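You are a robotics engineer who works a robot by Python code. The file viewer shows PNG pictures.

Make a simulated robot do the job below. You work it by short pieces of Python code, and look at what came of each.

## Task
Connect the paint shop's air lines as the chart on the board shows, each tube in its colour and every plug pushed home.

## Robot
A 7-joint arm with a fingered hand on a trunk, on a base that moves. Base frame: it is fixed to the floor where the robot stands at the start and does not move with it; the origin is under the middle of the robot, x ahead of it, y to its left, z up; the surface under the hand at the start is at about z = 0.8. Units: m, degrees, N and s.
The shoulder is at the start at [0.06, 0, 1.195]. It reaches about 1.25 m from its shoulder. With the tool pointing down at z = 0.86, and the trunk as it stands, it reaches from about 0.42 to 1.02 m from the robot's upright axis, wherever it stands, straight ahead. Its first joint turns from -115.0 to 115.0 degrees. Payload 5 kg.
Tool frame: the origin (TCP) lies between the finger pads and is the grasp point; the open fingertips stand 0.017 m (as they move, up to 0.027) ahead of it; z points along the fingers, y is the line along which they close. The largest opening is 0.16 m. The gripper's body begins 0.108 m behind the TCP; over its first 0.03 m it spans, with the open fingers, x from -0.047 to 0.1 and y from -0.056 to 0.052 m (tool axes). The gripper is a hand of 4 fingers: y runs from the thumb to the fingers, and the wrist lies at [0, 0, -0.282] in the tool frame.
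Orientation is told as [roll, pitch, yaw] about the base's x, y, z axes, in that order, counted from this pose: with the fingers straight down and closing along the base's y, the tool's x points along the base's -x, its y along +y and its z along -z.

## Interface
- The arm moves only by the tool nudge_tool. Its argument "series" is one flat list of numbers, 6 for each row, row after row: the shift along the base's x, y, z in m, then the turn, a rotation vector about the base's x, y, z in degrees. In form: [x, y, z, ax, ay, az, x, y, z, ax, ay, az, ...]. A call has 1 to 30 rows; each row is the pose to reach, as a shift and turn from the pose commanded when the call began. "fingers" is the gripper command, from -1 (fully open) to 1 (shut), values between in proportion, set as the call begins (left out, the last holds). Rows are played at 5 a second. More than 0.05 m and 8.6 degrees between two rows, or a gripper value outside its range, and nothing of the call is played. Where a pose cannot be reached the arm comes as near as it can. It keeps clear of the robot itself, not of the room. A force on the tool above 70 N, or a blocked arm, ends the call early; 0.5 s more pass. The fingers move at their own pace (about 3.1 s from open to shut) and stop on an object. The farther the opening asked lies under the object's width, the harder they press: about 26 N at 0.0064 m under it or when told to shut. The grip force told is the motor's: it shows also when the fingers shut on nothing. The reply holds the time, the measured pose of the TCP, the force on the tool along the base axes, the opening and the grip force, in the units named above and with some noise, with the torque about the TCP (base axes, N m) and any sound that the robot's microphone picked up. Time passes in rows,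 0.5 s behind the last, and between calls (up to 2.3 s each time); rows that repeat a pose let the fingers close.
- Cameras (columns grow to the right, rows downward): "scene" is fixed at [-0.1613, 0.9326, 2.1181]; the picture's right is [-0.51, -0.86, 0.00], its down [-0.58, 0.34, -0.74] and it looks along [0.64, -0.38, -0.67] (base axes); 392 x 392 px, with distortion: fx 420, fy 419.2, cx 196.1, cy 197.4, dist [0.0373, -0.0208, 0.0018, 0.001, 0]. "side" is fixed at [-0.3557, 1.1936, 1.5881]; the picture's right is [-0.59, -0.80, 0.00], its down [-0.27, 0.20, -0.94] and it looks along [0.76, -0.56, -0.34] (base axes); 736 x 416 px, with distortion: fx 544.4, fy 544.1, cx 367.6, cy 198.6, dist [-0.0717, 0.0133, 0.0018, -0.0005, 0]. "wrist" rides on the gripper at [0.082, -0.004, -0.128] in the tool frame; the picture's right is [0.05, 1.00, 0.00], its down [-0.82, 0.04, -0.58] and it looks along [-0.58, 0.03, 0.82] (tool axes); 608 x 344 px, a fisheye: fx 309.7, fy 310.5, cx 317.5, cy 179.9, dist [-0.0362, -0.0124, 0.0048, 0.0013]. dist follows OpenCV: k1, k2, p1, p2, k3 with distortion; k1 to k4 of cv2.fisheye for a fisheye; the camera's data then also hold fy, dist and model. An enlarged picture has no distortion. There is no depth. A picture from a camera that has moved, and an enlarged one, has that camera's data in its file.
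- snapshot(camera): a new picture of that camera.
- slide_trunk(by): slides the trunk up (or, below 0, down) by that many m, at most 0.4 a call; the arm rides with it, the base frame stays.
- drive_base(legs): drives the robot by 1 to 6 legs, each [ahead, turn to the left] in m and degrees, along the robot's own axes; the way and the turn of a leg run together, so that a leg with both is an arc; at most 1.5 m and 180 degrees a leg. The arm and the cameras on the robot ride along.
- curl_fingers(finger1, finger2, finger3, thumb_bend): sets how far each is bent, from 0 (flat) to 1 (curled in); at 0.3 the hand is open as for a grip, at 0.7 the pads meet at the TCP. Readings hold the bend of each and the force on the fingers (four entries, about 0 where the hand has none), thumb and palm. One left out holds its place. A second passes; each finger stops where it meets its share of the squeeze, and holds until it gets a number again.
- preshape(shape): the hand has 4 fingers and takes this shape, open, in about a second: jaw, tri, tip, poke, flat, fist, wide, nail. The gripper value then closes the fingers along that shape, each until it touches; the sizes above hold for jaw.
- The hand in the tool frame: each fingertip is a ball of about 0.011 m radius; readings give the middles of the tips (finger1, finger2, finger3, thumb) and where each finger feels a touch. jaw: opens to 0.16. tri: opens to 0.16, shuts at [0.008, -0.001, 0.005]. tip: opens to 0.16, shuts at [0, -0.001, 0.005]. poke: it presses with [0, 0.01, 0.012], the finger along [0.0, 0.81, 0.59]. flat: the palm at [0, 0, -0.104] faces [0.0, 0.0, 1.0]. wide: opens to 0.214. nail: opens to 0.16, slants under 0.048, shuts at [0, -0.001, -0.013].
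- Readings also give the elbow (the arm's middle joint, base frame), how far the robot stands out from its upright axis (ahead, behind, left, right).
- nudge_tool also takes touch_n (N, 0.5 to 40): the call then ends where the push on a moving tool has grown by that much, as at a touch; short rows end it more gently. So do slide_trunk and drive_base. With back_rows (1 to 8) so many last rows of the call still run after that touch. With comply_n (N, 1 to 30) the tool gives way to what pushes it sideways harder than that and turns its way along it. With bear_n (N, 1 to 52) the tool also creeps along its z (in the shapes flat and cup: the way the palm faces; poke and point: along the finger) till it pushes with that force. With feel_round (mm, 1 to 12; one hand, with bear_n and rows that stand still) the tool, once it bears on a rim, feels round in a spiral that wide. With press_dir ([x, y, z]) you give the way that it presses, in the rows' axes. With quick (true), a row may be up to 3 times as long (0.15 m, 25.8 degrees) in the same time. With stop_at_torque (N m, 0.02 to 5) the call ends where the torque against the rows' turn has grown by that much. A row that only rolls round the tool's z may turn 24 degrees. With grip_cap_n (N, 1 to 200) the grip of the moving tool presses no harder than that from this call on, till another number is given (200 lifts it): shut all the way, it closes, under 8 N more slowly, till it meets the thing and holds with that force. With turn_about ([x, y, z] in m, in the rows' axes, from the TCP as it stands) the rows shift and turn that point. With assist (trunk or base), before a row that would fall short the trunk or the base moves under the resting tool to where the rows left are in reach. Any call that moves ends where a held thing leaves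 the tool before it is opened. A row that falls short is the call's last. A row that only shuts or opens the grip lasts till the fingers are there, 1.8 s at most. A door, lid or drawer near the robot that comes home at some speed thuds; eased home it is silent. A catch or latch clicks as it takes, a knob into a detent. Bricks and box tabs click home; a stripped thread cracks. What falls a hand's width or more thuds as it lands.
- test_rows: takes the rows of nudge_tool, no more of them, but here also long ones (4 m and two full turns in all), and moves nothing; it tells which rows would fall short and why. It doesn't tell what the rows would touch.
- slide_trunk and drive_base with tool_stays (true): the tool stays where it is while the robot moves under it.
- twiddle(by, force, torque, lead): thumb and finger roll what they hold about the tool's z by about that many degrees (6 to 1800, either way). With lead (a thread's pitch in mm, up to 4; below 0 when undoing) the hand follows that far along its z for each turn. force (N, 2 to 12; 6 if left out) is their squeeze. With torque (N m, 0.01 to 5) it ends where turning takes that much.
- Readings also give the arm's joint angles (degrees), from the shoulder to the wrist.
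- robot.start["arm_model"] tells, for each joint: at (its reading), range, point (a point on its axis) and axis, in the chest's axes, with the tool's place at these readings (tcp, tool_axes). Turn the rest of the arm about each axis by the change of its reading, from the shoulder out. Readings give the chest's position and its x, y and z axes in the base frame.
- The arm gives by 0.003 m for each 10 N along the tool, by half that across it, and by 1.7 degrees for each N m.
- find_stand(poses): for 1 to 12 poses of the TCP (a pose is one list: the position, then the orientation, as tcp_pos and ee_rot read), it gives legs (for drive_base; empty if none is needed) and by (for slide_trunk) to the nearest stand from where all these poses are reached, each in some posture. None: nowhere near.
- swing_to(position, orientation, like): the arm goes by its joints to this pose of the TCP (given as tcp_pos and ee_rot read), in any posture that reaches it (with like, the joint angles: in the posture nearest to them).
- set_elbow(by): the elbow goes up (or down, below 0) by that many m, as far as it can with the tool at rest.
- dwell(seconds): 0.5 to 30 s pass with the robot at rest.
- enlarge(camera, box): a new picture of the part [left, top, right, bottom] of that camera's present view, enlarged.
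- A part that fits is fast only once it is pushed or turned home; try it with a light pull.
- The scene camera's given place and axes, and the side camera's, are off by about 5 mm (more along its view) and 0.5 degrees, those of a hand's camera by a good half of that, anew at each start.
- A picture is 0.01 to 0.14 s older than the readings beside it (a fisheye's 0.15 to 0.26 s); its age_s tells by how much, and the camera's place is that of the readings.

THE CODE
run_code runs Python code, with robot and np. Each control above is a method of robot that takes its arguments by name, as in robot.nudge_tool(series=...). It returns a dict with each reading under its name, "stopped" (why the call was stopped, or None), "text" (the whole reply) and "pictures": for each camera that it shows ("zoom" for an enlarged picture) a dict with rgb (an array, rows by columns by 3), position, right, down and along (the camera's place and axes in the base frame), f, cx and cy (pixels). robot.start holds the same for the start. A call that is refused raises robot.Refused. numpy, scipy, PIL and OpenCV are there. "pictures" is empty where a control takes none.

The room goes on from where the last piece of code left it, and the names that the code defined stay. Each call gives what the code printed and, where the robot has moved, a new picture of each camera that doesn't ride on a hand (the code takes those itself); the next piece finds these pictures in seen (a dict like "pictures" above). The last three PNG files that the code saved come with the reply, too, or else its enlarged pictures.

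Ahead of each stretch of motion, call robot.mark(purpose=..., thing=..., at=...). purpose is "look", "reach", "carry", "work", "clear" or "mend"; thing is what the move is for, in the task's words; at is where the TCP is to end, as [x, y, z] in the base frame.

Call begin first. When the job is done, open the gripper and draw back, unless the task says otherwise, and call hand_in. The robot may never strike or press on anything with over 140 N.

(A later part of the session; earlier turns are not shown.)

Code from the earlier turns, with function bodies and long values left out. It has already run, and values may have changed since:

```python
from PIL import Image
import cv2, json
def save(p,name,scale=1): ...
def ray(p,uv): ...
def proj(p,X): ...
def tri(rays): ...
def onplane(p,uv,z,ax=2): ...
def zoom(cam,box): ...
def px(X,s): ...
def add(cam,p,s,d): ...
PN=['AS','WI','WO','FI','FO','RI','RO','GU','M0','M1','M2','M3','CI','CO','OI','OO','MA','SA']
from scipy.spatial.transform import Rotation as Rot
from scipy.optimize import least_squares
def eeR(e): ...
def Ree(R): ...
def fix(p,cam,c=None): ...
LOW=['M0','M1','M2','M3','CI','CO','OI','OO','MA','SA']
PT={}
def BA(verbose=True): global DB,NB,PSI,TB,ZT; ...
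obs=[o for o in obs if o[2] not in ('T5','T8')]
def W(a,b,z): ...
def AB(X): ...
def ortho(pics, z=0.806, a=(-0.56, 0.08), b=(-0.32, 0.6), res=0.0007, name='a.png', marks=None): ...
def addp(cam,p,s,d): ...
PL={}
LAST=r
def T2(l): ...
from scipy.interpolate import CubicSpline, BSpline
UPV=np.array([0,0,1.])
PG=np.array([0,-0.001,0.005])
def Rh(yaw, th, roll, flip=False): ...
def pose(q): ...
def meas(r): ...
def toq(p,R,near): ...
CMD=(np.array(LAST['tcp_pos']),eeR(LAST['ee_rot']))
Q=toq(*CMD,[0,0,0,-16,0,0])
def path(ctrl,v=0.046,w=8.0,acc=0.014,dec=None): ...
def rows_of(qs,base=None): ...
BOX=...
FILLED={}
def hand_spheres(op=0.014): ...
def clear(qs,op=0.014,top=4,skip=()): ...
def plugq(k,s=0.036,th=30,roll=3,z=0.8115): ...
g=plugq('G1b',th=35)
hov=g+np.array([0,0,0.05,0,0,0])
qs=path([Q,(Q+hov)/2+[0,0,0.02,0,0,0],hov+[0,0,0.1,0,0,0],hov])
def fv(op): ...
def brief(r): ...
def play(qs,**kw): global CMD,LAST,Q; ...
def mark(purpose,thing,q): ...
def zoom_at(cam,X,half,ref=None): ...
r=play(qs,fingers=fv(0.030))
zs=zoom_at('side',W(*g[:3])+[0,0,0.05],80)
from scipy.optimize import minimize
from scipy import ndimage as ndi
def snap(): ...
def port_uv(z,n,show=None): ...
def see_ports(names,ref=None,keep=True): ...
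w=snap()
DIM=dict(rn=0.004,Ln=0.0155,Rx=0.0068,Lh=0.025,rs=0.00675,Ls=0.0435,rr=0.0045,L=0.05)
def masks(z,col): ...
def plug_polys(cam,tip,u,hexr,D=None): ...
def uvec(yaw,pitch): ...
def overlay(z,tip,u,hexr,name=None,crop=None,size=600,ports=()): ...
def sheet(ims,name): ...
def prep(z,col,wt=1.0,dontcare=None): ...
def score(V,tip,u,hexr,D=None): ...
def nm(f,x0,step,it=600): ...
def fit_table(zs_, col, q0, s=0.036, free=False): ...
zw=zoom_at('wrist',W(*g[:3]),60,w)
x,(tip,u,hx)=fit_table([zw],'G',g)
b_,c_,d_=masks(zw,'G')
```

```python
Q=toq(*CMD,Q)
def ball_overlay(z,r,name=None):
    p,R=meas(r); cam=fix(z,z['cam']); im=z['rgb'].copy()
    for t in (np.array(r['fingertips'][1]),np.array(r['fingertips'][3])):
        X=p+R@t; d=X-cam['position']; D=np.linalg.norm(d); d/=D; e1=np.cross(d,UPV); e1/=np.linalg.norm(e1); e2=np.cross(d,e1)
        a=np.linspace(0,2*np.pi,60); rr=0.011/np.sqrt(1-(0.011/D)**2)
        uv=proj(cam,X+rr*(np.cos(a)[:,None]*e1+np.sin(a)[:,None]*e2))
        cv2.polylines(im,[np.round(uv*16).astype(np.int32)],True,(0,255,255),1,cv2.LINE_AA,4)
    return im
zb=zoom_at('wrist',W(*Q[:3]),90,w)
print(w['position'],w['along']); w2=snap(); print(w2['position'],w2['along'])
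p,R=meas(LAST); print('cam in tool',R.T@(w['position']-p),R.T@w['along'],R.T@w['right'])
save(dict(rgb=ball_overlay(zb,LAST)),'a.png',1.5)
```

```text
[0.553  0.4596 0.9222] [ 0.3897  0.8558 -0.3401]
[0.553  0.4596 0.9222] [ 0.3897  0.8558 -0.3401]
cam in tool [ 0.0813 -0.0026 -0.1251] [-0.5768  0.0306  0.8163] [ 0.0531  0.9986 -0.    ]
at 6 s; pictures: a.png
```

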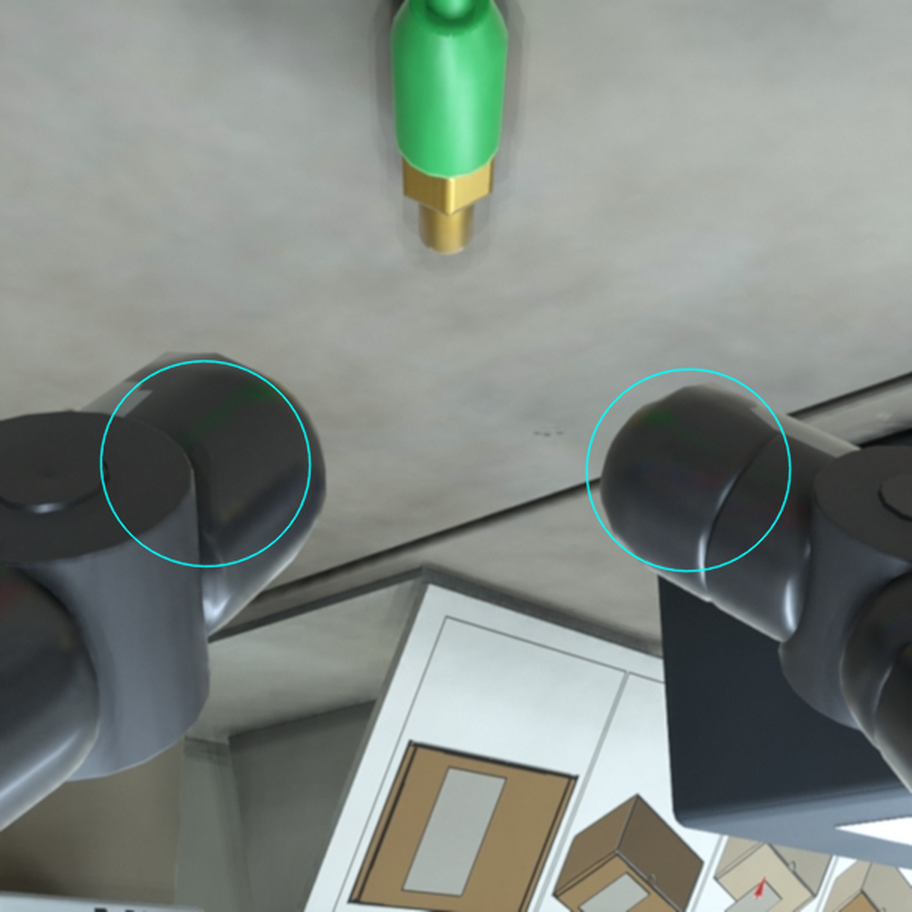

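```python
PG=np.array([0,0,0.005]); Q=toq(*CMD,Q)
TH=29.; RO=0.5
def grasp_q(tip,u,near,s=0.037,z=None):
    uh=u.copy(); uh[2]=0; c=AB(tip-u*s); y=np.degrees(np.arctan2(uh[1],uh[0]))-PSI; y+=360*np.round((near-y)/360)
    return np.r_[c[:2],(ZG if z is None else z),y,TH,RO]
ZG=ZT+0.0122
g=grasp_q(tip,u,46); print(g,Q)
dz=lambda q,d:q+np.array([0,0,d,0,0,0])
qs=path([Q,dz(g,0.025),dz(g,0.003)],v=0.02,acc=0.01)
mark('reach','plug of a green tube',g)
r=play(qs,fingers=fv(0.026))
r=play([dz(g,0.003-0.0007*i) for i in range(1,10)],touch_n=2.0); print(r['finger forces'],r['fingertips'])
zw=zoom_at('wrist',W(*g[:3]),80); save(dict(rgb=ball_overlay(zw,r)),'a.png',1.3)
```

```text
[-0.1547  0.3958  0.8127 46.7833 29.      0.5   ] [-0.1582  0.3948  0.8616 46.6902 35.      3.    ]
t 7.7 stop: None | q [-0.1536  0.396   0.8165] [46.8 29.3  0.3] | F(a,b,z) [-0.7 -0.1 -0.4] | op 0.0251 grip 0.0 | J [-31.7, 55.0, 15.5, 98.9, -22.4, 0.5, -92.8]
    joints allow a turn about the tool's z of: [360.0, -220.0]
t 8.9 stop: stopped in row 3: the force on the tool changed by as much as was asked; the commanded pose now lies on the row's line, as far along as the tool got | q [-0.1541  0.3966  0.8157] [46.9 29.2  0.4] | F(a,b,z) [-1.1 -0.5  1.2] | op 0.0252 grip 0.1 | J [-31.9, 55.0, 15.3, 98.8, -22.4, 0.5, -92.7]
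    touch: [-, -, -, [0.008, -0.0291, 0.0186]]
    joints allow a turn about the tool's z of: [360.0, -220.0]
    stopped in row 3: the force on the tool changed by as much as was asked; the commanded pose now lies on the row's line, as far along as the tool got
[0.0, 0.1, 0.1, 0.1, 1.0, 0.0] [[0.0307, 0.1251, -0.0154], [-0.0002, 0.0234, 0.0058], [-0.0299, 0.1255, -0.0146], [-0.0002, -0.0259, 0.0038]]
at 9 s; pictures: scene, side, a.png
```

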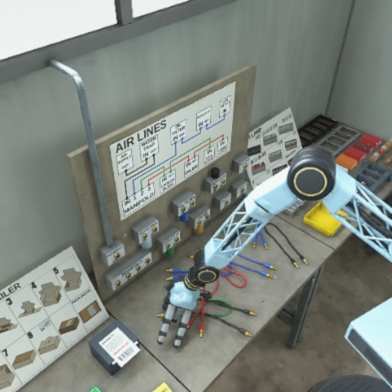

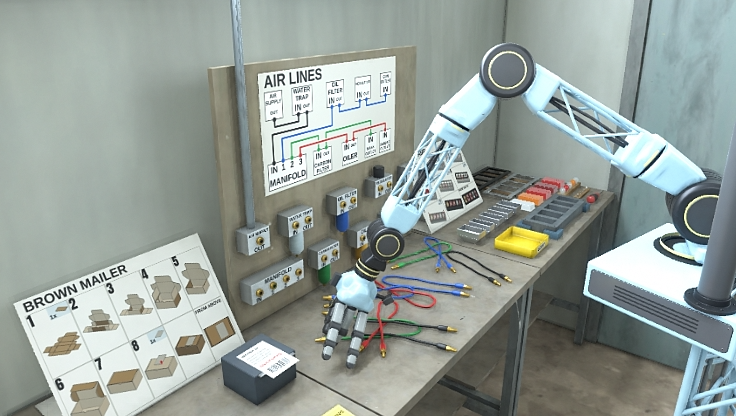

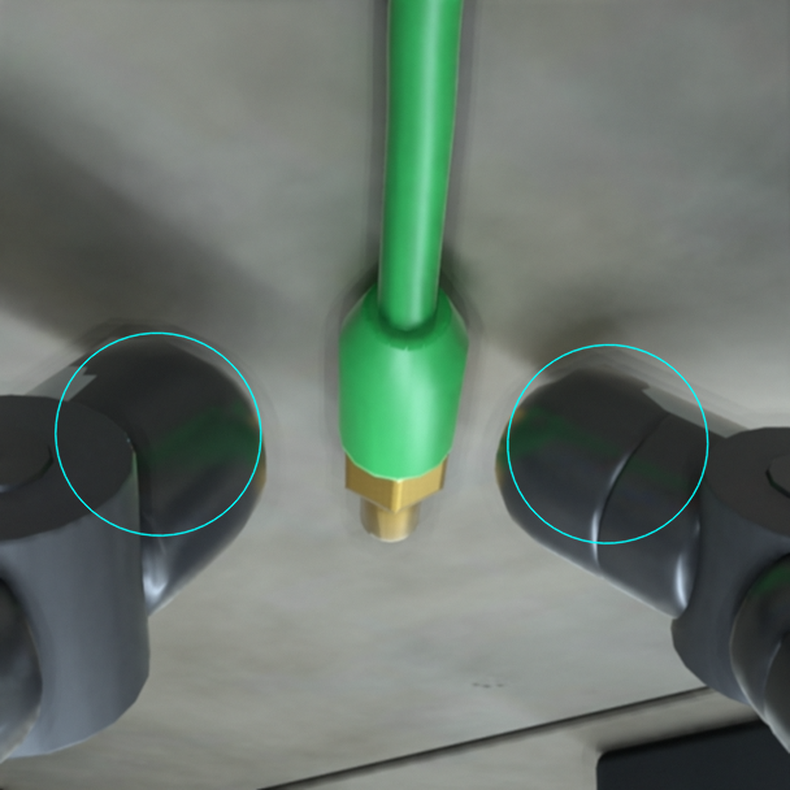

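```python
w=snap(); print(w['age_s'],w['position'])
zw=zoom_at('wrist',W(*g[:3]),80,w); 
zs=zoom_at('side',W(*g[:3]),30); zc=zoom_at('scene',W(*g[:3]),20)
sheet([ball_overlay(zs,LAST),ball_overlay(zc,LAST)],'a.png')
x,(tip,u,hx)=fit_table([zw],'G',g,s=0.037,free=True)
sheet([ball_overlay(zw,LAST),overlay(zw,tip,u,hx)],'b.png')
zh=zoom_at('side',W(*Q[:3])+[-0.08,0.05,0],30); save(zh,'c.png')
```

```text
0.191 [0.5597 0.4697 0.8909]
table fit [ 0.18  0.87  0.51 -0.45  0.2  27.38] score 426
at 9 s; pictures: a.png, b.png, c.png
```

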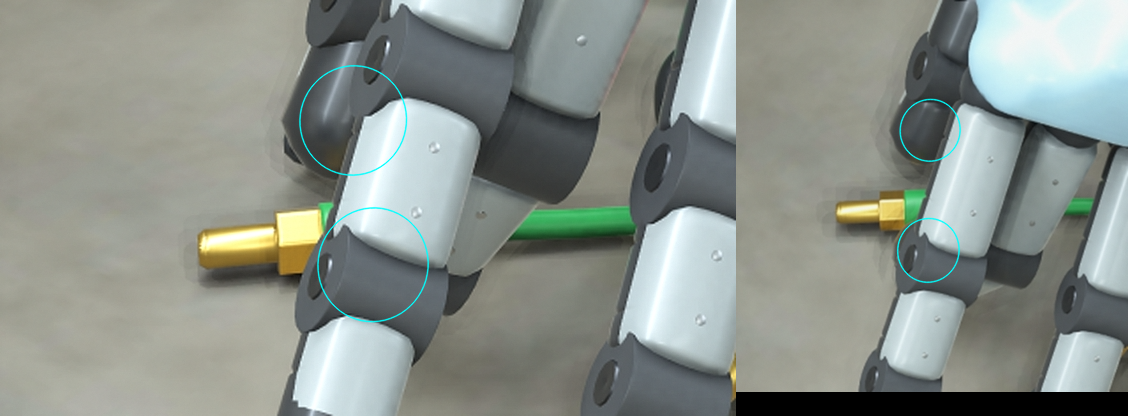

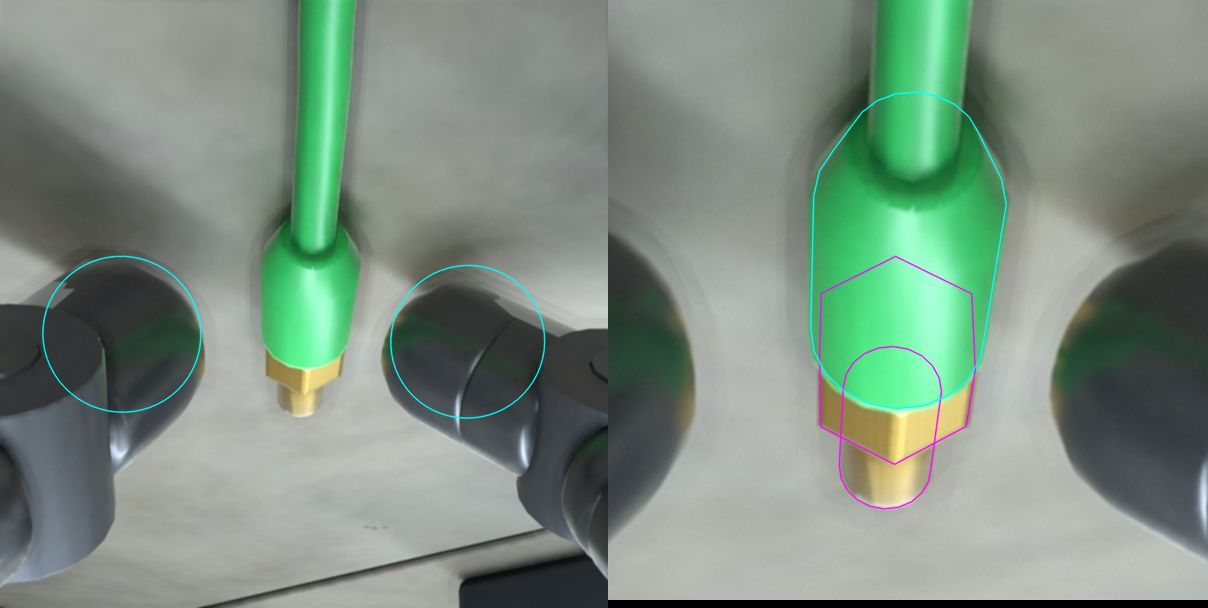

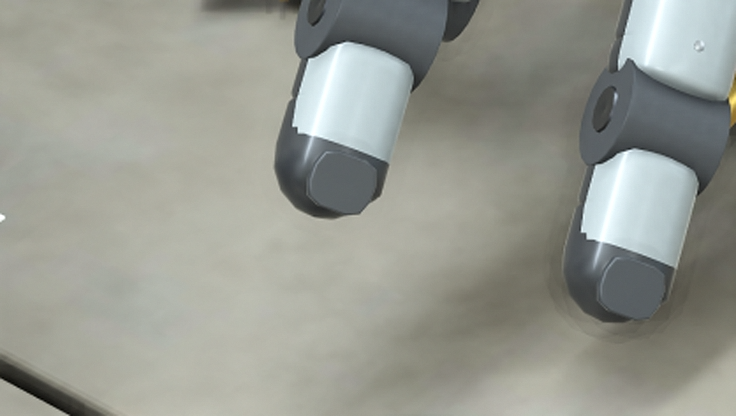

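```python
g=Q.copy(); g[2]-=0.0012; g[5]=-0.5
r=play([g]*6,fingers=1.0); print(r['finger forces'],r['fingertips'],r['bend'])
w=snap(); zw=zoom_at('wrist',W(*g[:3]),80,w); zs=zoom_at('side',W(*g[:3]),30)
sheet([ball_overlay(zw,r),zs['rgb']],'a.png')
```

```text
t 10.6 stop: None | q [-0.1547  0.3965  0.8162] [46.9 29.2 -0.3] | F(a,b,z) [-0.1 -0.7  2.4] | op 0.0055 grip 5.6 | J [-33.3, 54.7, 13.9, 99.1, -22.1, -0.2, -92.4]
    mean force: [0.65, 0.15, 2.76]
    touch: [-, [0.0017, 0.0041, 0.0087], -, [0.0041, -0.0114, 0.0113]]
    joints allow a turn about the tool's z of: [360.0, -220.0]
[0.0, 4.5, 0.0, 0.0, 4.3, 0.0] [[0.0302, 0.1202, -0.0106], [0.0007, 0.0108, 0.0058], [-0.0296, 0.1182, -0.0093], [-0.0005, -0.0164, 0.004]] [0.04, 0.7, 0.07, 0.68]
at 11 s; pictures: scene, side, a.png
```

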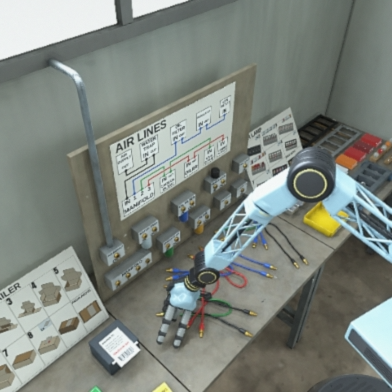

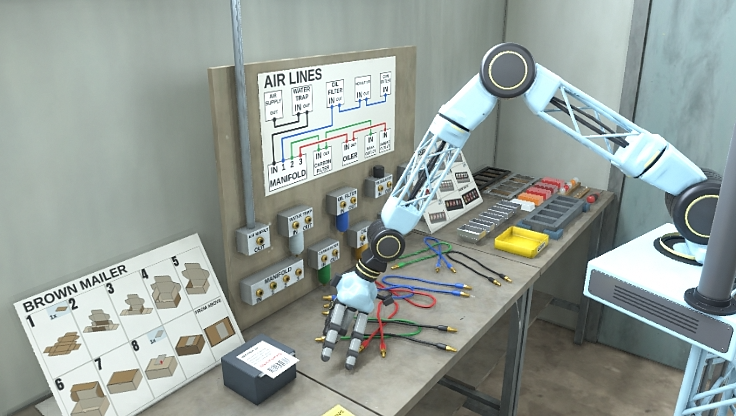

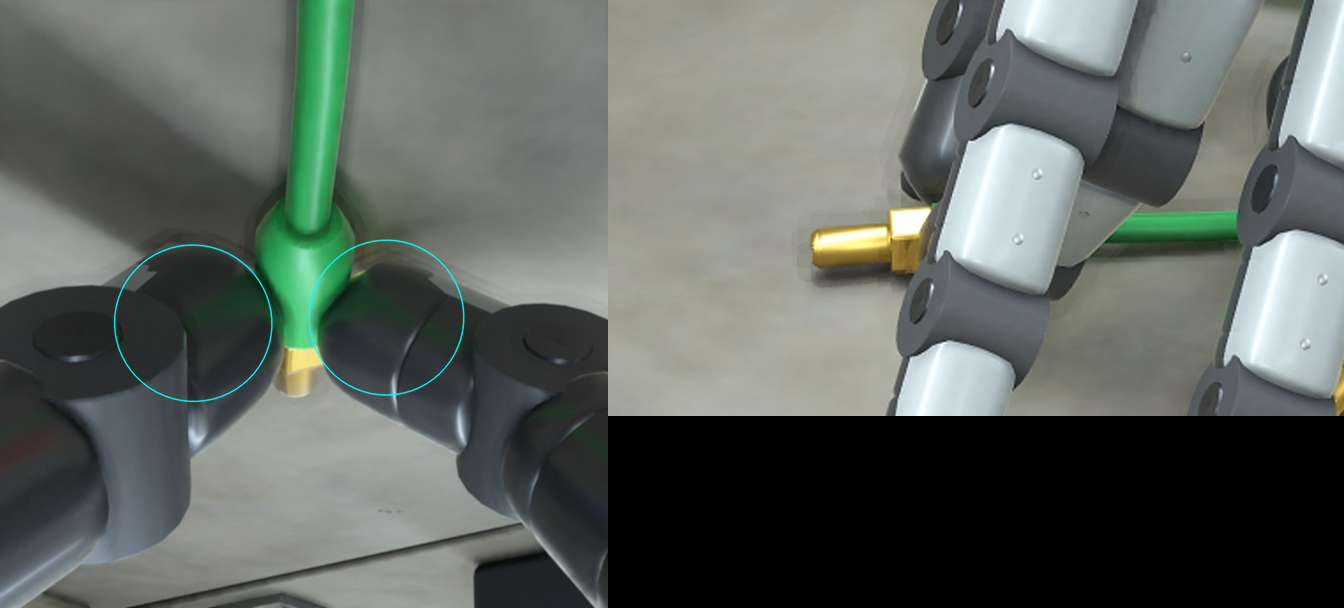

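```python
g0=g.copy()
h=dz(g,0.035); h[4]=18; h[5]=0
mark('mend','plug of a green tube',h)
r=play([g,dz(g,0.001)]+path([dz(g,0.001),dz(g,0.02),h]),fingers=fv(0.028))
r=robot.preshape(shape='nail'); print(r['fingertips'])
h2=dz(h,-0.02)
r=play(path([h,h2],v=0.002,acc=0.002)+[h2]*3,fingers=fv(0.026)); print(r['fingertips'],r['bend'])
w=snap(); zw=zoom_at('wrist',W(*h2[:3]),100,w); zs=zoom_at('side',W(*h2[:3])+[0,0,0.02],50)
sheet([ball_overlay(zw,r),zs['rgb']],'a.png')
```

```text
t 13.3 stop: None | q [-0.1556  0.397   0.8499] [47.  18.2  0. ] | F(a,b,z) [-0.6 -0.8  0.1] | op 0.0272 grip 0.1 | J [-32.6, 53.4, 17.6, 92.0, -21.5, 20.1, -92.8]
    joints allow a turn about the tool's z of: [330.0, -110.0]
[[0.03, 0.1255, -0.0151], [0.0004, 0.0887, 0.0071], [-0.0304, 0.1218, -0.0123], [-0.0004, -0.088, 0.0049]]
t 17.6 stop: None | q [-0.1545  0.3975  0.8283] [46.9 18.   0.1] | F(a,b,z) [ 0.2 -1.1  0.5] | op 0.0243 grip 0.0 | J [-33.1, 55.1, 16.9, 91.6, -21.9, 18.8, -92.5]
    mean force: [-0.08, -0.1, -0.32]
    joints allow a turn about the tool's z of: [330.0, -110.0]
[[0.03, 0.1244, -0.0135], [-0.0002, 0.0219, -0.012], [-0.0292, 0.1202, -0.0106], [0.0, -0.0249, -0.0136]] [0.02, 0.7, 0.05, 0.54]
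at 18 s; pictures: scene, side, a.png
```

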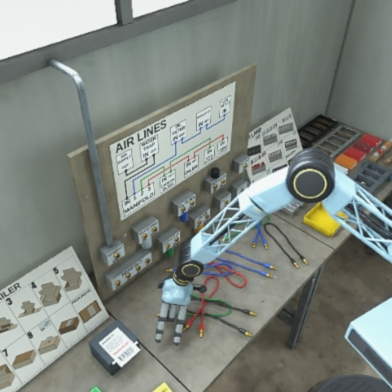

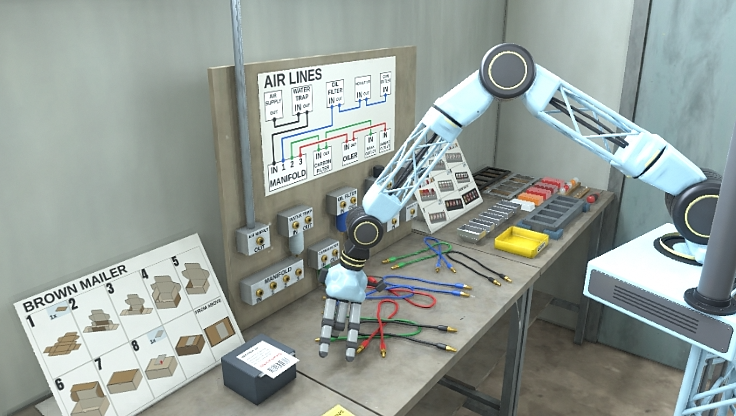

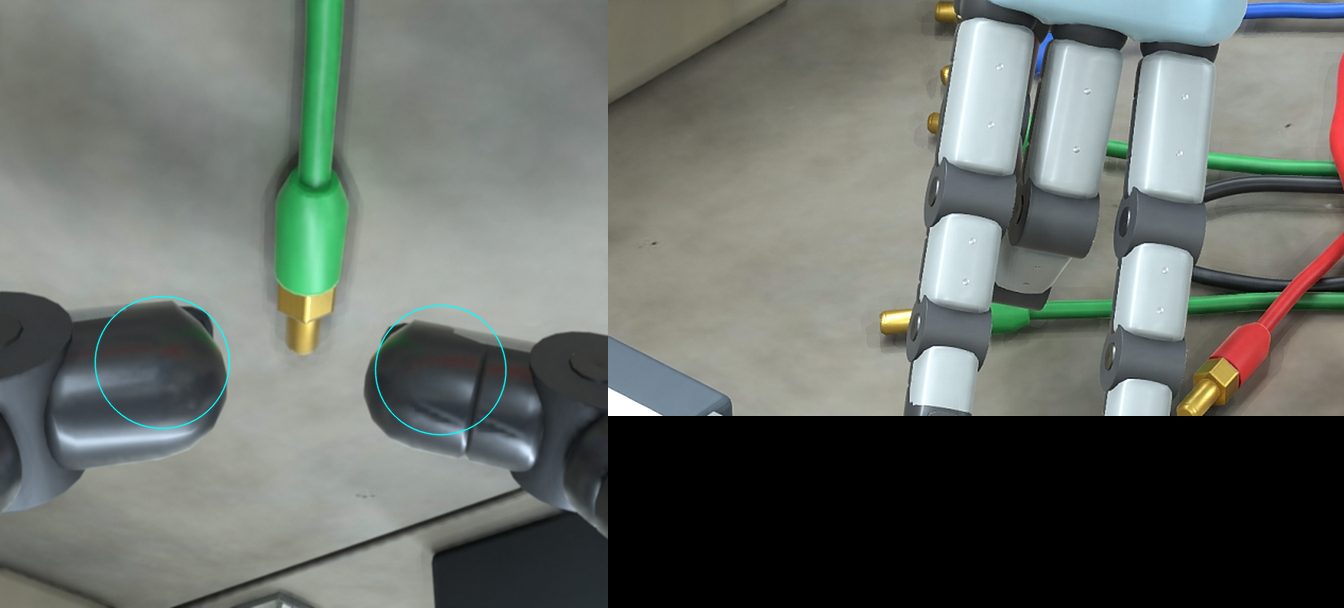

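```python
obs=[o for o in obs if not (o[0]=='wrist' and 'sig' in o[1])]
BA(False)
def see_ports(names,ref=None,keep=True,quiet=False):
    ref=ref or snap(); out={}
    for n in names:
        d=np.linalg.norm(PT[n]-ref['position']); u,v=proj(fix(ref,'wrist'),PT[n])
        if not(12<u<596 and 12<v<332) or (PT[n]-ref['position'])@ref['along']<0.02: continue
        z=zoom_at('wrist',PT[n],45,ref); uv,off,rad,err,sc=port_uv(z,n)
        ok=4.1<rad<4.65 and err<0.09 and sc>30
        if ok or not quiet: print(n,'off mm',off.round(2),'r %.2f err %.2f sc %.0f'%(rad,err,sc),'ok' if ok else 'BAD')
        if ok: out[n]=off
        if ok and keep:
            zz={k:v for k,v in z.items() if k!='rgb'}; zz['sig']=z['f']*np.hypot(0.0003/d,0.001); obs.append(('wrist',zz,n,uv))
    return out
w=snap(); see_ports(LOW,w); BA(); save(w,'a.png',1.5)
```

```text
M2 off mm [-4.01  3.07] r 3.74 err 0.56 sc 2 BAD
M3 off mm [4.47 1.74] r 4.37 err 0.03 sc 95 ok
psi 16.120485843699868 d,zl,zu,zt [0.9074 0.916  1.0507 0.8008]
side [ 1.3558  0.3061 -2.708 ] [0.0326 0.1478 0.0456]
scene [-0.1856 -0.4514 -4.3792] [ 0.2832  0.2206 -0.4765]
wrist [ 0.5028 -1.6636 -4.1436] [0.0559 0.0542 0.1031]
side 11 rms 0.22 max M3 0.53
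side 12 rms 0.18 max WI 0.53
wrist 8 rms 0.16 max GU 0.37
wrist 7 rms 0.18 max WI 0.4
scene 9 rms 0.16 max CI 0.28
scene 11 rms 0.19 max OO 0.52
scene 4 rms 0.25 max T3 0.39
scene 1 rms 0.04 max T4 0.06
side 4 rms 0.12 max T3 0.2
side 1 rms 0.08 max T4 0.11
wrist 5 rms 0.13 max T3 0.22
wrist 1 rms 0.13 max M3 0.15
sd [0.0021 0.0014 0.0019 0.0019 0.002  0.0013 0.0019 0.0019]
at 18 s; pictures: a.png
```

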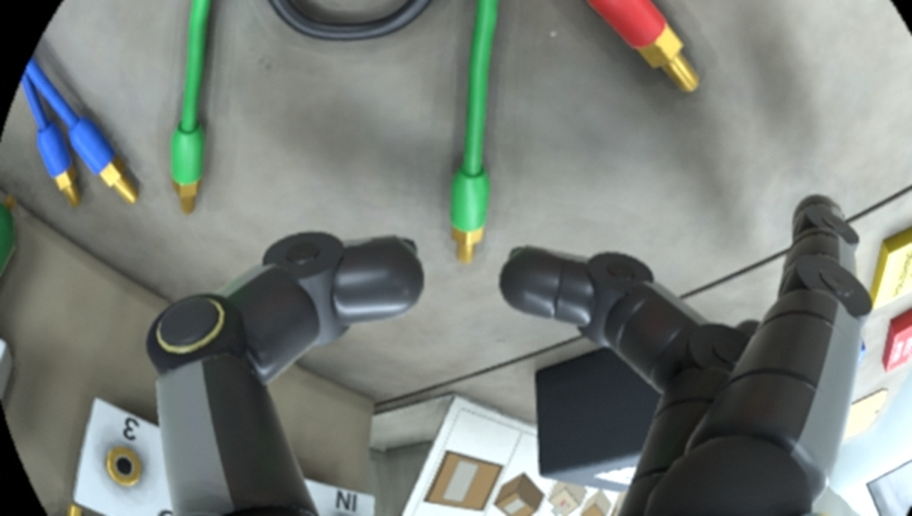

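```python
PG=np.array([0,0,-0.013]); Q=toq(*CMD,Q); TH=20.; RO=3.
def hand_spheres(op=0.014):
    S=[]
    def seg(n,a,b,r,k=5):
        for s in np.linspace(0,1,k): S.append((n,np.array(a)*(1-s)+np.array(b)*s,r))
    h=op/2+0.011
    for x,n in((0.03,'f1'),(-0.03,'f3')): seg(n,(x,0.122,-0.0125),(x,0.107,-0.031),0.011,3); seg(n,(x,0.107,-0.031),(x,0.04,-0.11),0.013,8)
    for sg,n in((1,'f2'),(-1,'th')):
        if PG[2]<0: j1=(0,sg*(h+0.024),-0.020); j2=(0,sg*(h+0.055),-0.050)
        else: j1=(0,sg*(h+0.014),-0.016); j2=(0,sg*(h+0.040),-0.050)
        seg(n+'tip',(0,sg*h,PG[2]),j1,0.0115,3); seg(n,j1,j2,0.013,5); seg(n,j2,(0,sg*0.04,-0.11),0.014,5)
    for x in(-0.035,0,0.035):
        for y in(-0.042,0,0.042):
            for z in(-0.118,-0.14,-0.16): S.append(('body',np.array([x,y,z]),0.015))
    S.append(('cam',np.array([0.086,-0.004,-0.13]),0.022))
    seg('wrist',(0,0,-0.18),(0,0,-0.23),0.036,3); S.append(('wrist',np.array([0,0,-0.282]),0.062))
    return [s[0] for s in S],np.array([s[1] for s in S]),np.array([s[2] for s in S])
zw=zoom_at('wrist',W(*g0[:3]),60,w)
x,(tip,u,hx)=fit_table([zw],'G',g0,s=0.037)
ZG=ZT+0.014
g=grasp_q(tip,u,46,s=0.036); print(g,Q,clear(g,0.024))
mark('reach','plug of a green tube',g)
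qs=path([Q,dz(g,0.02),dz(g,0.005)],v=0.02,acc=0.01)+[dz(g,0.005-0.0008*i) for i in range(1,12)]
r=play(qs,touch_n=2.0); print(r['finger forces'],r['fingertips'])
zw=zoom_at('wrist',W(*g[:3]),90); save(dict(rgb=ball_overlay(zw,r)),'a.png',1.2)
```

```text
table fit [ 1.66 -2.08  0.05 -0.06 -0.48 35.03] score 539
[-0.1517  0.3952  0.8148 46.827  20.      3.    ] [-0.1555  0.393   0.8467 46.9234 18.     -0.    ] f1-table -1@0, thtip-table 2@0, f2tip-table 4@0, th-table 6@0
t 21.1 stop: stopped in row 13: the force on the tool changed by as much as was asked; the commanded pose now lies on the row's line, as far along as the tool got | q [-0.1515  0.3947  0.8135] [46.6 19.8  2.7] | F(a,b,z) [-1.7  0.7  0.7] | op 0.0261 grip 0.0 | J [-30.3, 58.8, 19.4, 90.4, -21.8, 16.0, -93.9]
    touch: [-, -, -, [0.0075, -0.0211, -0.0016]]
    joints allow a turn about the tool's z of: [340.0, -110.0]
    stopped in row 13: the force on the tool changed by as much as was asked; the commanded pose now lies on the row's line, as far along as the tool got
[0.0, 0.0, 0.0, 0.0, 0.8, 0.1] [[0.0297, 0.1255, -0.0152], [0.0, 0.0224, -0.0118], [-0.0302, 0.1238, -0.0147], [0.0, -0.0249, -0.0136]]
at 21 s; pictures: scene, side, a.png
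```

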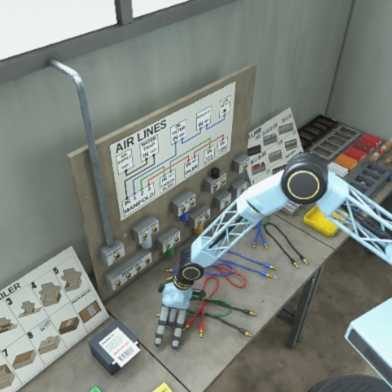

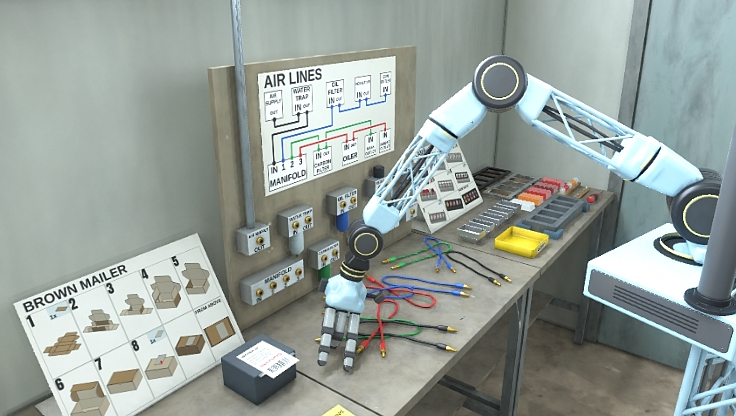

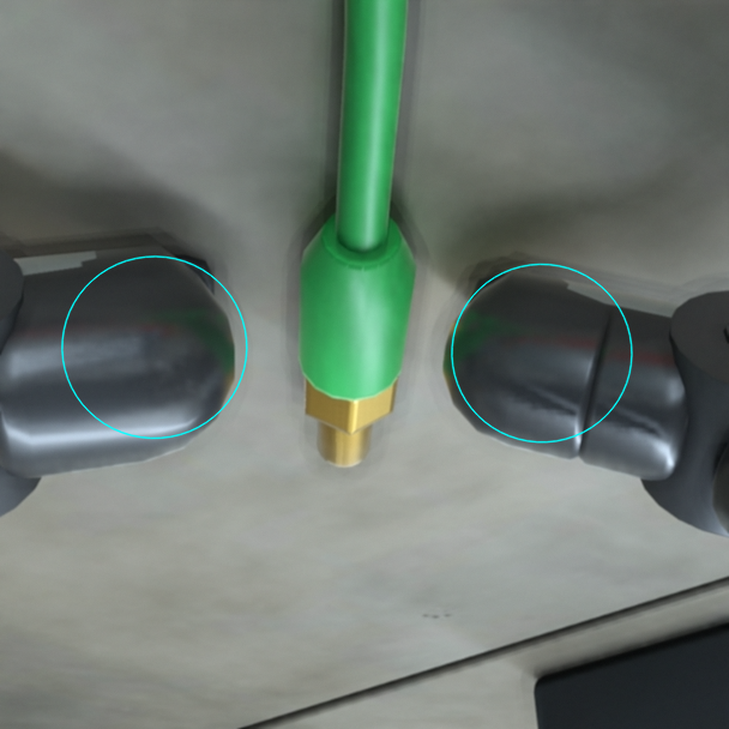

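```python
g=Q.copy()
r=play([g]*5,fingers=1.0,grip_cap_n=5,bear_n=3,press_dir=[0,0,-1]); print(r['finger forces'],r['fingertips'])
zw=zoom_at('wrist',W(*g[:3]),90); a1=ball_overlay(zw,r)
mark('carry','plug of a green tube',dz(g,0.024))
g1=Q.copy()
r=play([dz(g1,0.008*i) for i in (1,2,3)]); print(r['finger forces'],r['fingertips'])
zw=zoom_at('wrist',W(*Q[:3]),90); zs=zoom_at('side',W(*Q[:3]),30)
sheet([a1,ball_overlay(zw,r)],'a.png'); save(zs,'b.png')
```

```text
t 24.0 stop: None | q [-0.1524  0.3935  0.8155] [46.6 19.5  3.7] | F(a,b,z) [-0.7  0.1  4.2] | op 0.006 grip 5.0 | J [-29.6, 59.0, 20.3, 90.3, -21.7, 16.6, -94.4]
    mean force: [-1.36, 0.51, 4.17]
    touch: [[0.0334, 0.1169, -0.0013], [-0.0005, 0.0055, -0.006], -, [-0.0008, -0.0082, -0.005]]
    joints allow a turn about the tool's z of: [340.0, -110.0]
[3.9, 4.0, 0.0, 0.1, 3.9, 0.1] [[0.0293, 0.1171, -0.0091], [-0.0005, 0.0124, -0.0118], [-0.0302, 0.1, 0.0021], [-0.0006, -0.0168, -0.014]]
t 25.1 stop: None | q [-0.1523  0.3945  0.8397] [46.7 19.8  2.9] | F(a,b,z) [-0.8  0.   0. ] | op 0.0051 grip 2.7 | J [-29.6, 56.6, 20.4, 91.4, -21.7, 17.4, -93.8]
    touch: [-, [0.0016, 0.0048, -0.003], -, [0.0009, -0.0084, -0.0029]]
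    joints allow a turn about the tool's z of: [330.0, -110.0]
[0.1, 3.4, 0.1, 0.0, 3.3, 0.0] [[0.0294, 0.1109, -0.0037], [-0.0005, 0.0122, -0.0112], [-0.0302, 0.1, 0.0021], [-0.0006, -0.0168, -0.014]]
at 25 s; pictures: scene, side, a.png, b.png
```

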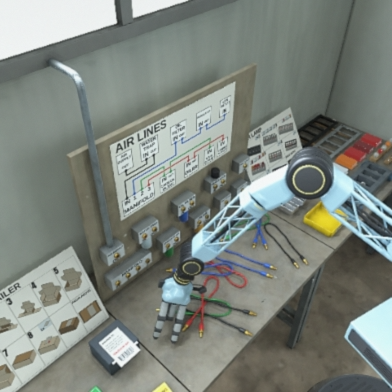

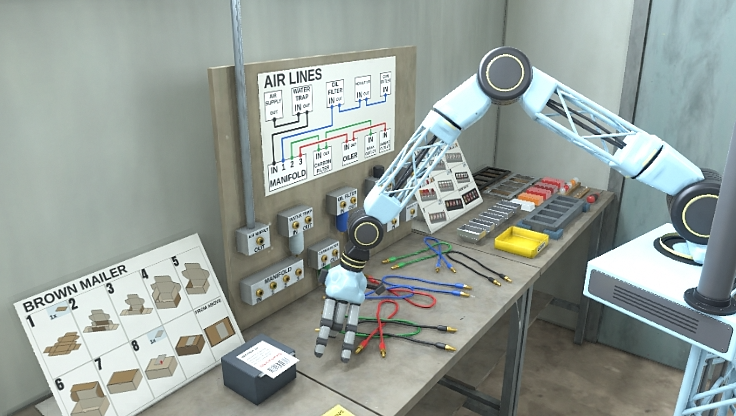

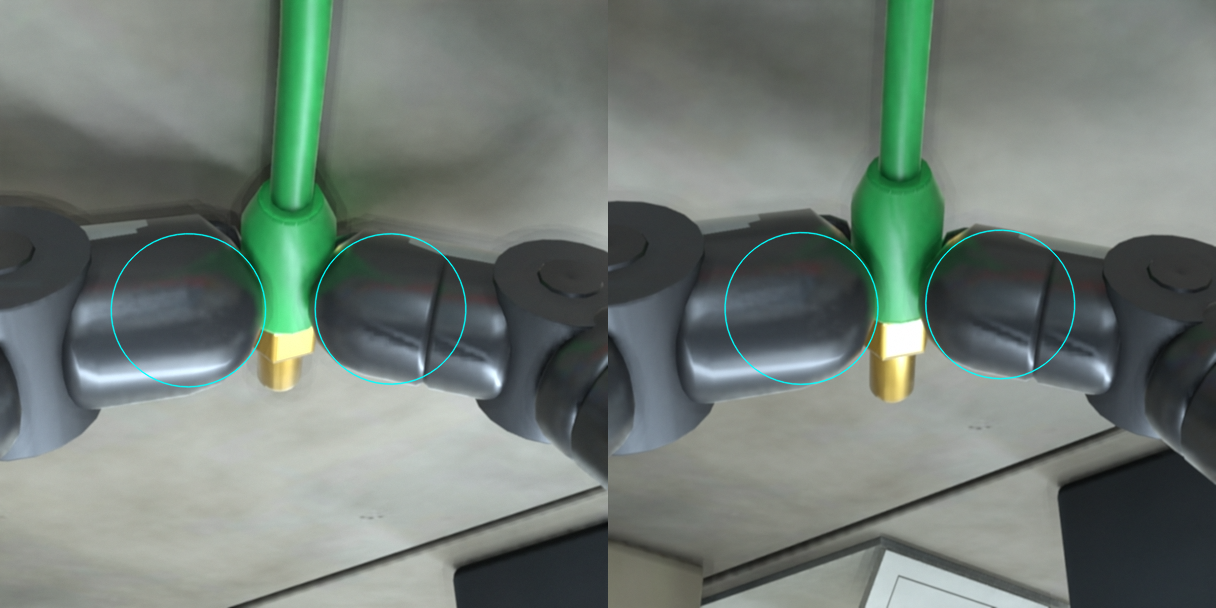

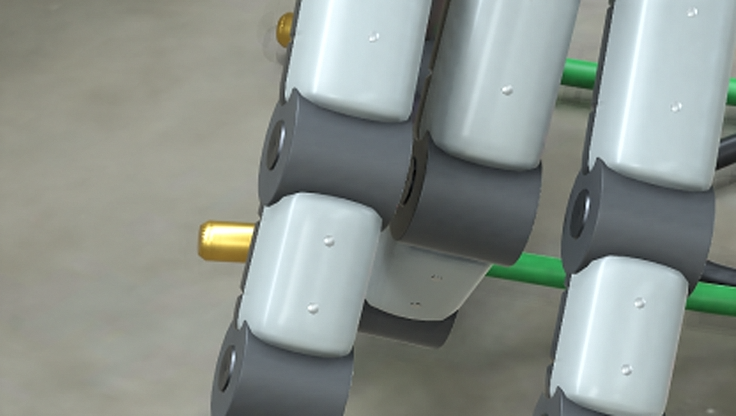

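```python
g2=dz(g,0.011); g2[5]=4
mark('mend','plug of a green tube',g)
r=play(path([Q,g2],v=0.006)+[g2]*4,fingers=1.0,grip_cap_n=200); print(r['finger forces'],r['fingertips'])
zw=zoom_at('wrist',W(*Q[:3]),90); zs=zoom_at('side',W(*Q[:3]),30)
sheet([ball_overlay(zw,r),zs['rgb']],'a.png')
```

```text
t 26.8 stop: None | q [-0.151   0.396   0.8251] [46.8 20.2  4.2] | F(a,b,z) [-2.5 -1.1  3.6] | op 0.0029 grip 26.3 | J [-28.4, 58.5, 21.7, 90.5, -21.8, 17.1, -94.7]
    mean force: [-0.64, -0.97, 4.57]
    touch: [[0.0334, 0.1, 0.011], [-0.0021, 0.0051, -0.0018], -, [-0.0021, -0.0083, -0.0027]]
    joints allow a turn about the tool's z of: [340.0, -110.0]
[4.6, 21.6, 0.0, 0.0, 21.6, 0.1] [[0.0298, 0.1, 0.0021], [-0.0005, 0.0122, -0.0112], [-0.0296, 0.0947, 0.0045], [-0.0003, -0.0171, -0.0128]]
at 27 s; pictures: scene, side, a.png
```

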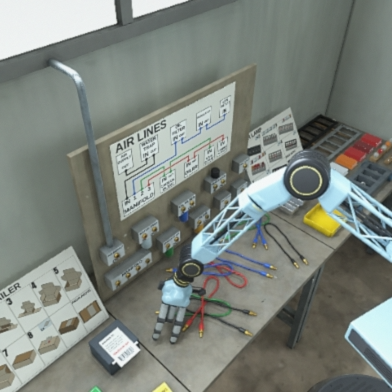

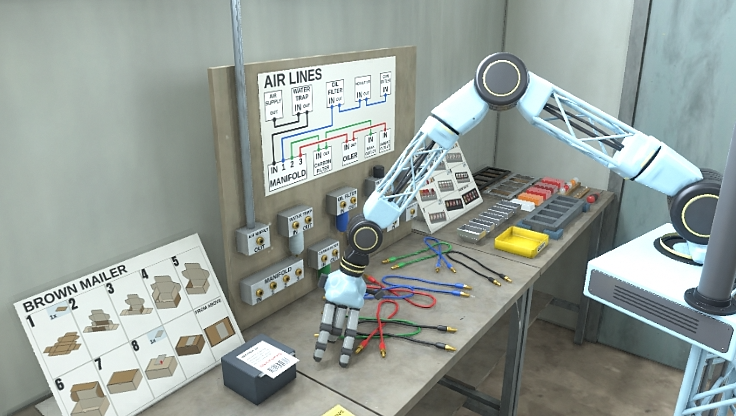

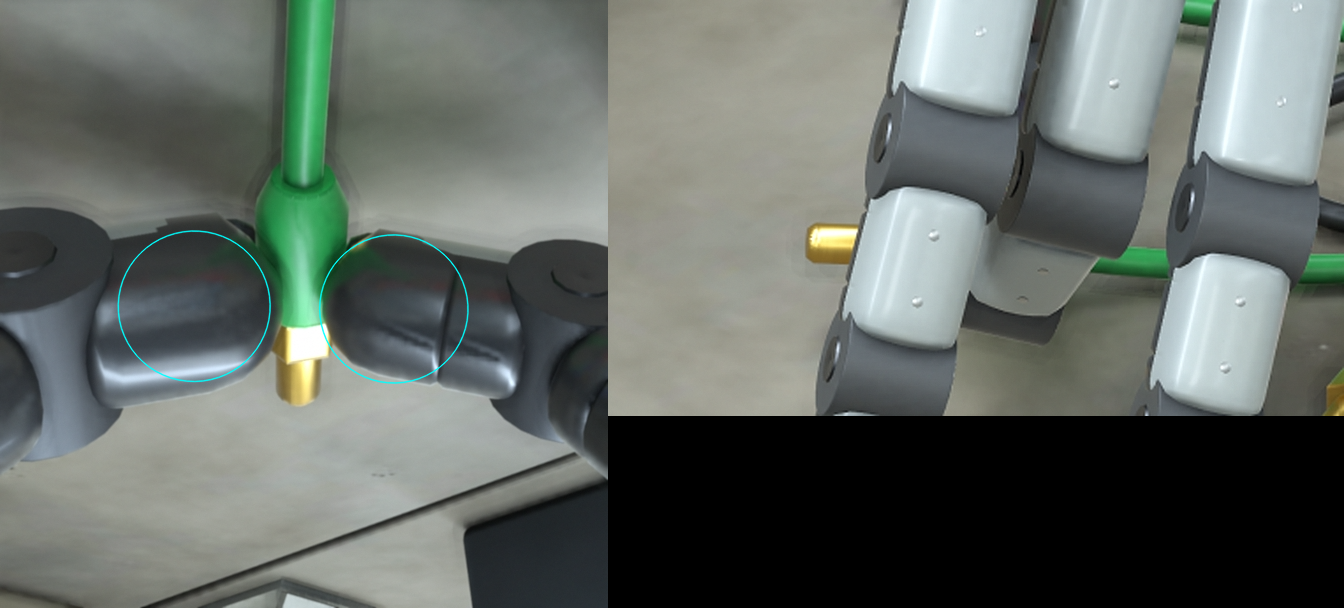

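```python
r=robot.curl_fingers(finger1=0.0,finger3=0.0); LAST=r; brief(r); print(r['finger forces'],r['fingertips'],r['bend'],r['shape'])
w=snap(); zw=zoom_at('wrist',W(*Q[:3]),90,w); zs=zoom_at('side',W(*Q[:3]),30)
sheet([ball_overlay(zw,r),zs['rgb']],'a.png')
```

```text
t 27.8 stop: None | q [-0.1503  0.3956  0.8225] [46.8 20.1  3.3] | F(a,b,z) [ 0.2 -0.1  0.6] | op 0.1303 grip 21.4 | J [-29.5, 58.3, 20.4, 90.6, -22.0, 16.5, -94.0]
    mean force: [-0.25, -0.82, 1.2]
    touch: [-, [-0.0017, 0.0043, -0.0022], -, [-0.0035, -0.0092, -0.0022]]
[0.0, 21.6, 0.0, 0.0, 21.7, 0.0] [[0.0306, 0.1261, -0.0144], [-0.0005, 0.0122, -0.0112], [-0.0301, 0.1204, -0.0113], [-0.0003, -0.0171, -0.0128]] [0.01, 0.74, 0.06, 0.59] fingers
at 28 s; pictures: scene, side, a.png
```

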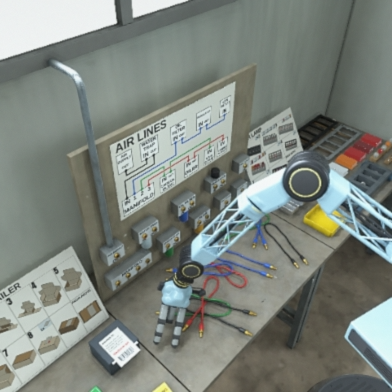

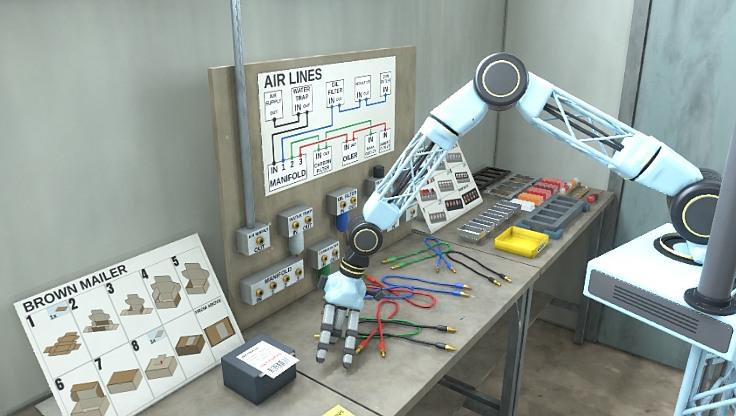

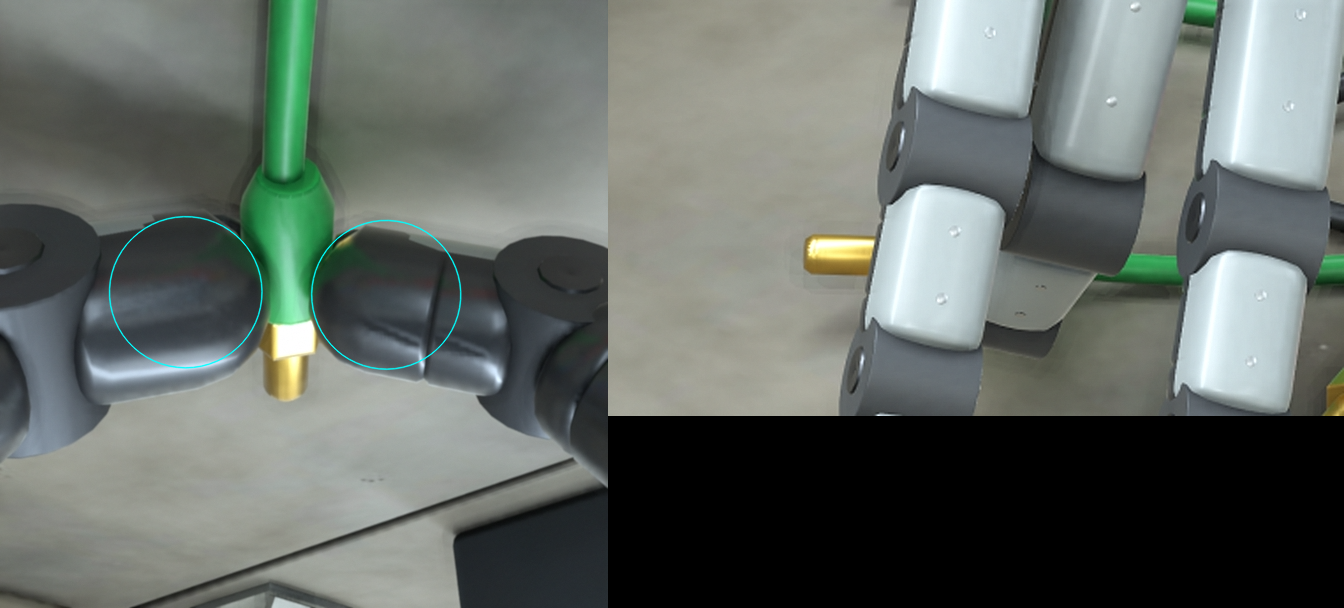

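```python
TH=19.; RO=3.6; SG=0.039; SK=5.
gd=g.copy(); gd[2]=0.8165; gd[5]=3.6
r=play(path([Q,gd],v=0.004)); print(r['finger forces'])
r=play([gd]*3,fingers=fv(0.024)); print(r['finger forces'],r['fingertips'],r['shape'])
w=snap(); zw=zoom_at('wrist',W(*g[:3]),70,w)
x,(tip,u,hx)=fit_table([zw],'G',g,s=0.036)
sheet([ball_overlay(zw,r),overlay(zw,tip,u,hx)],'a.png')
print(T2([('side',robot.start['pictures']['side'],1,(222,360)),('scene',robot.start['pictures']['scene'],1,(89,343))]))
```

```text
t 28.7 stop: None | q [-0.1521  0.3963  0.8173] [46.6 20.1  2.8] | F(a,b,z) [-0.5 -0.4  3. ] | op 0.1306 grip 23.2 | J [-30.3, 58.7, 19.6, 90.4, -22.3, 15.9, -93.5]
    touch: [-, [-0.0021, 0.0051, -0.0015], -, [-0.0032, -0.0086, -0.002]]
    joints allow a turn about the tool's z of: [340.0, -110.0]
[0.1, 22.9, 0.0, 0.0, 23.4, 0.0]
t 30.5 stop: None | q [-0.1512  0.3956  0.8156] [46.6 20.1  2.8] | F(a,b,z) [ 0.2  0.4 -0.3] | op 0.0229 grip 0.1 | J [-30.3, 58.8, 19.5, 90.5, -22.3, 15.8, -93.5]
    mean force: [-0.07, -0.09, 0.9]
    joints allow a turn about the tool's z of: [340.0, -110.0]
[0.0, 0.0, 0.0, 0.1, 0.0, 0.0] [[0.0293, 0.1252, -0.0147], [0.0001, 0.022, -0.0108], [-0.0305, 0.123, -0.0145], [0.0004, -0.0244, -0.0139]] nail
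table fit [-0.45  0.48  0.02  0.85 -0.63 31.57] score 472
(array([-0.0813,  0.662 ,  0.867 ]), array([0.0006, 0.0006]))
at 31 s; pictures: scene, side, a.png
```

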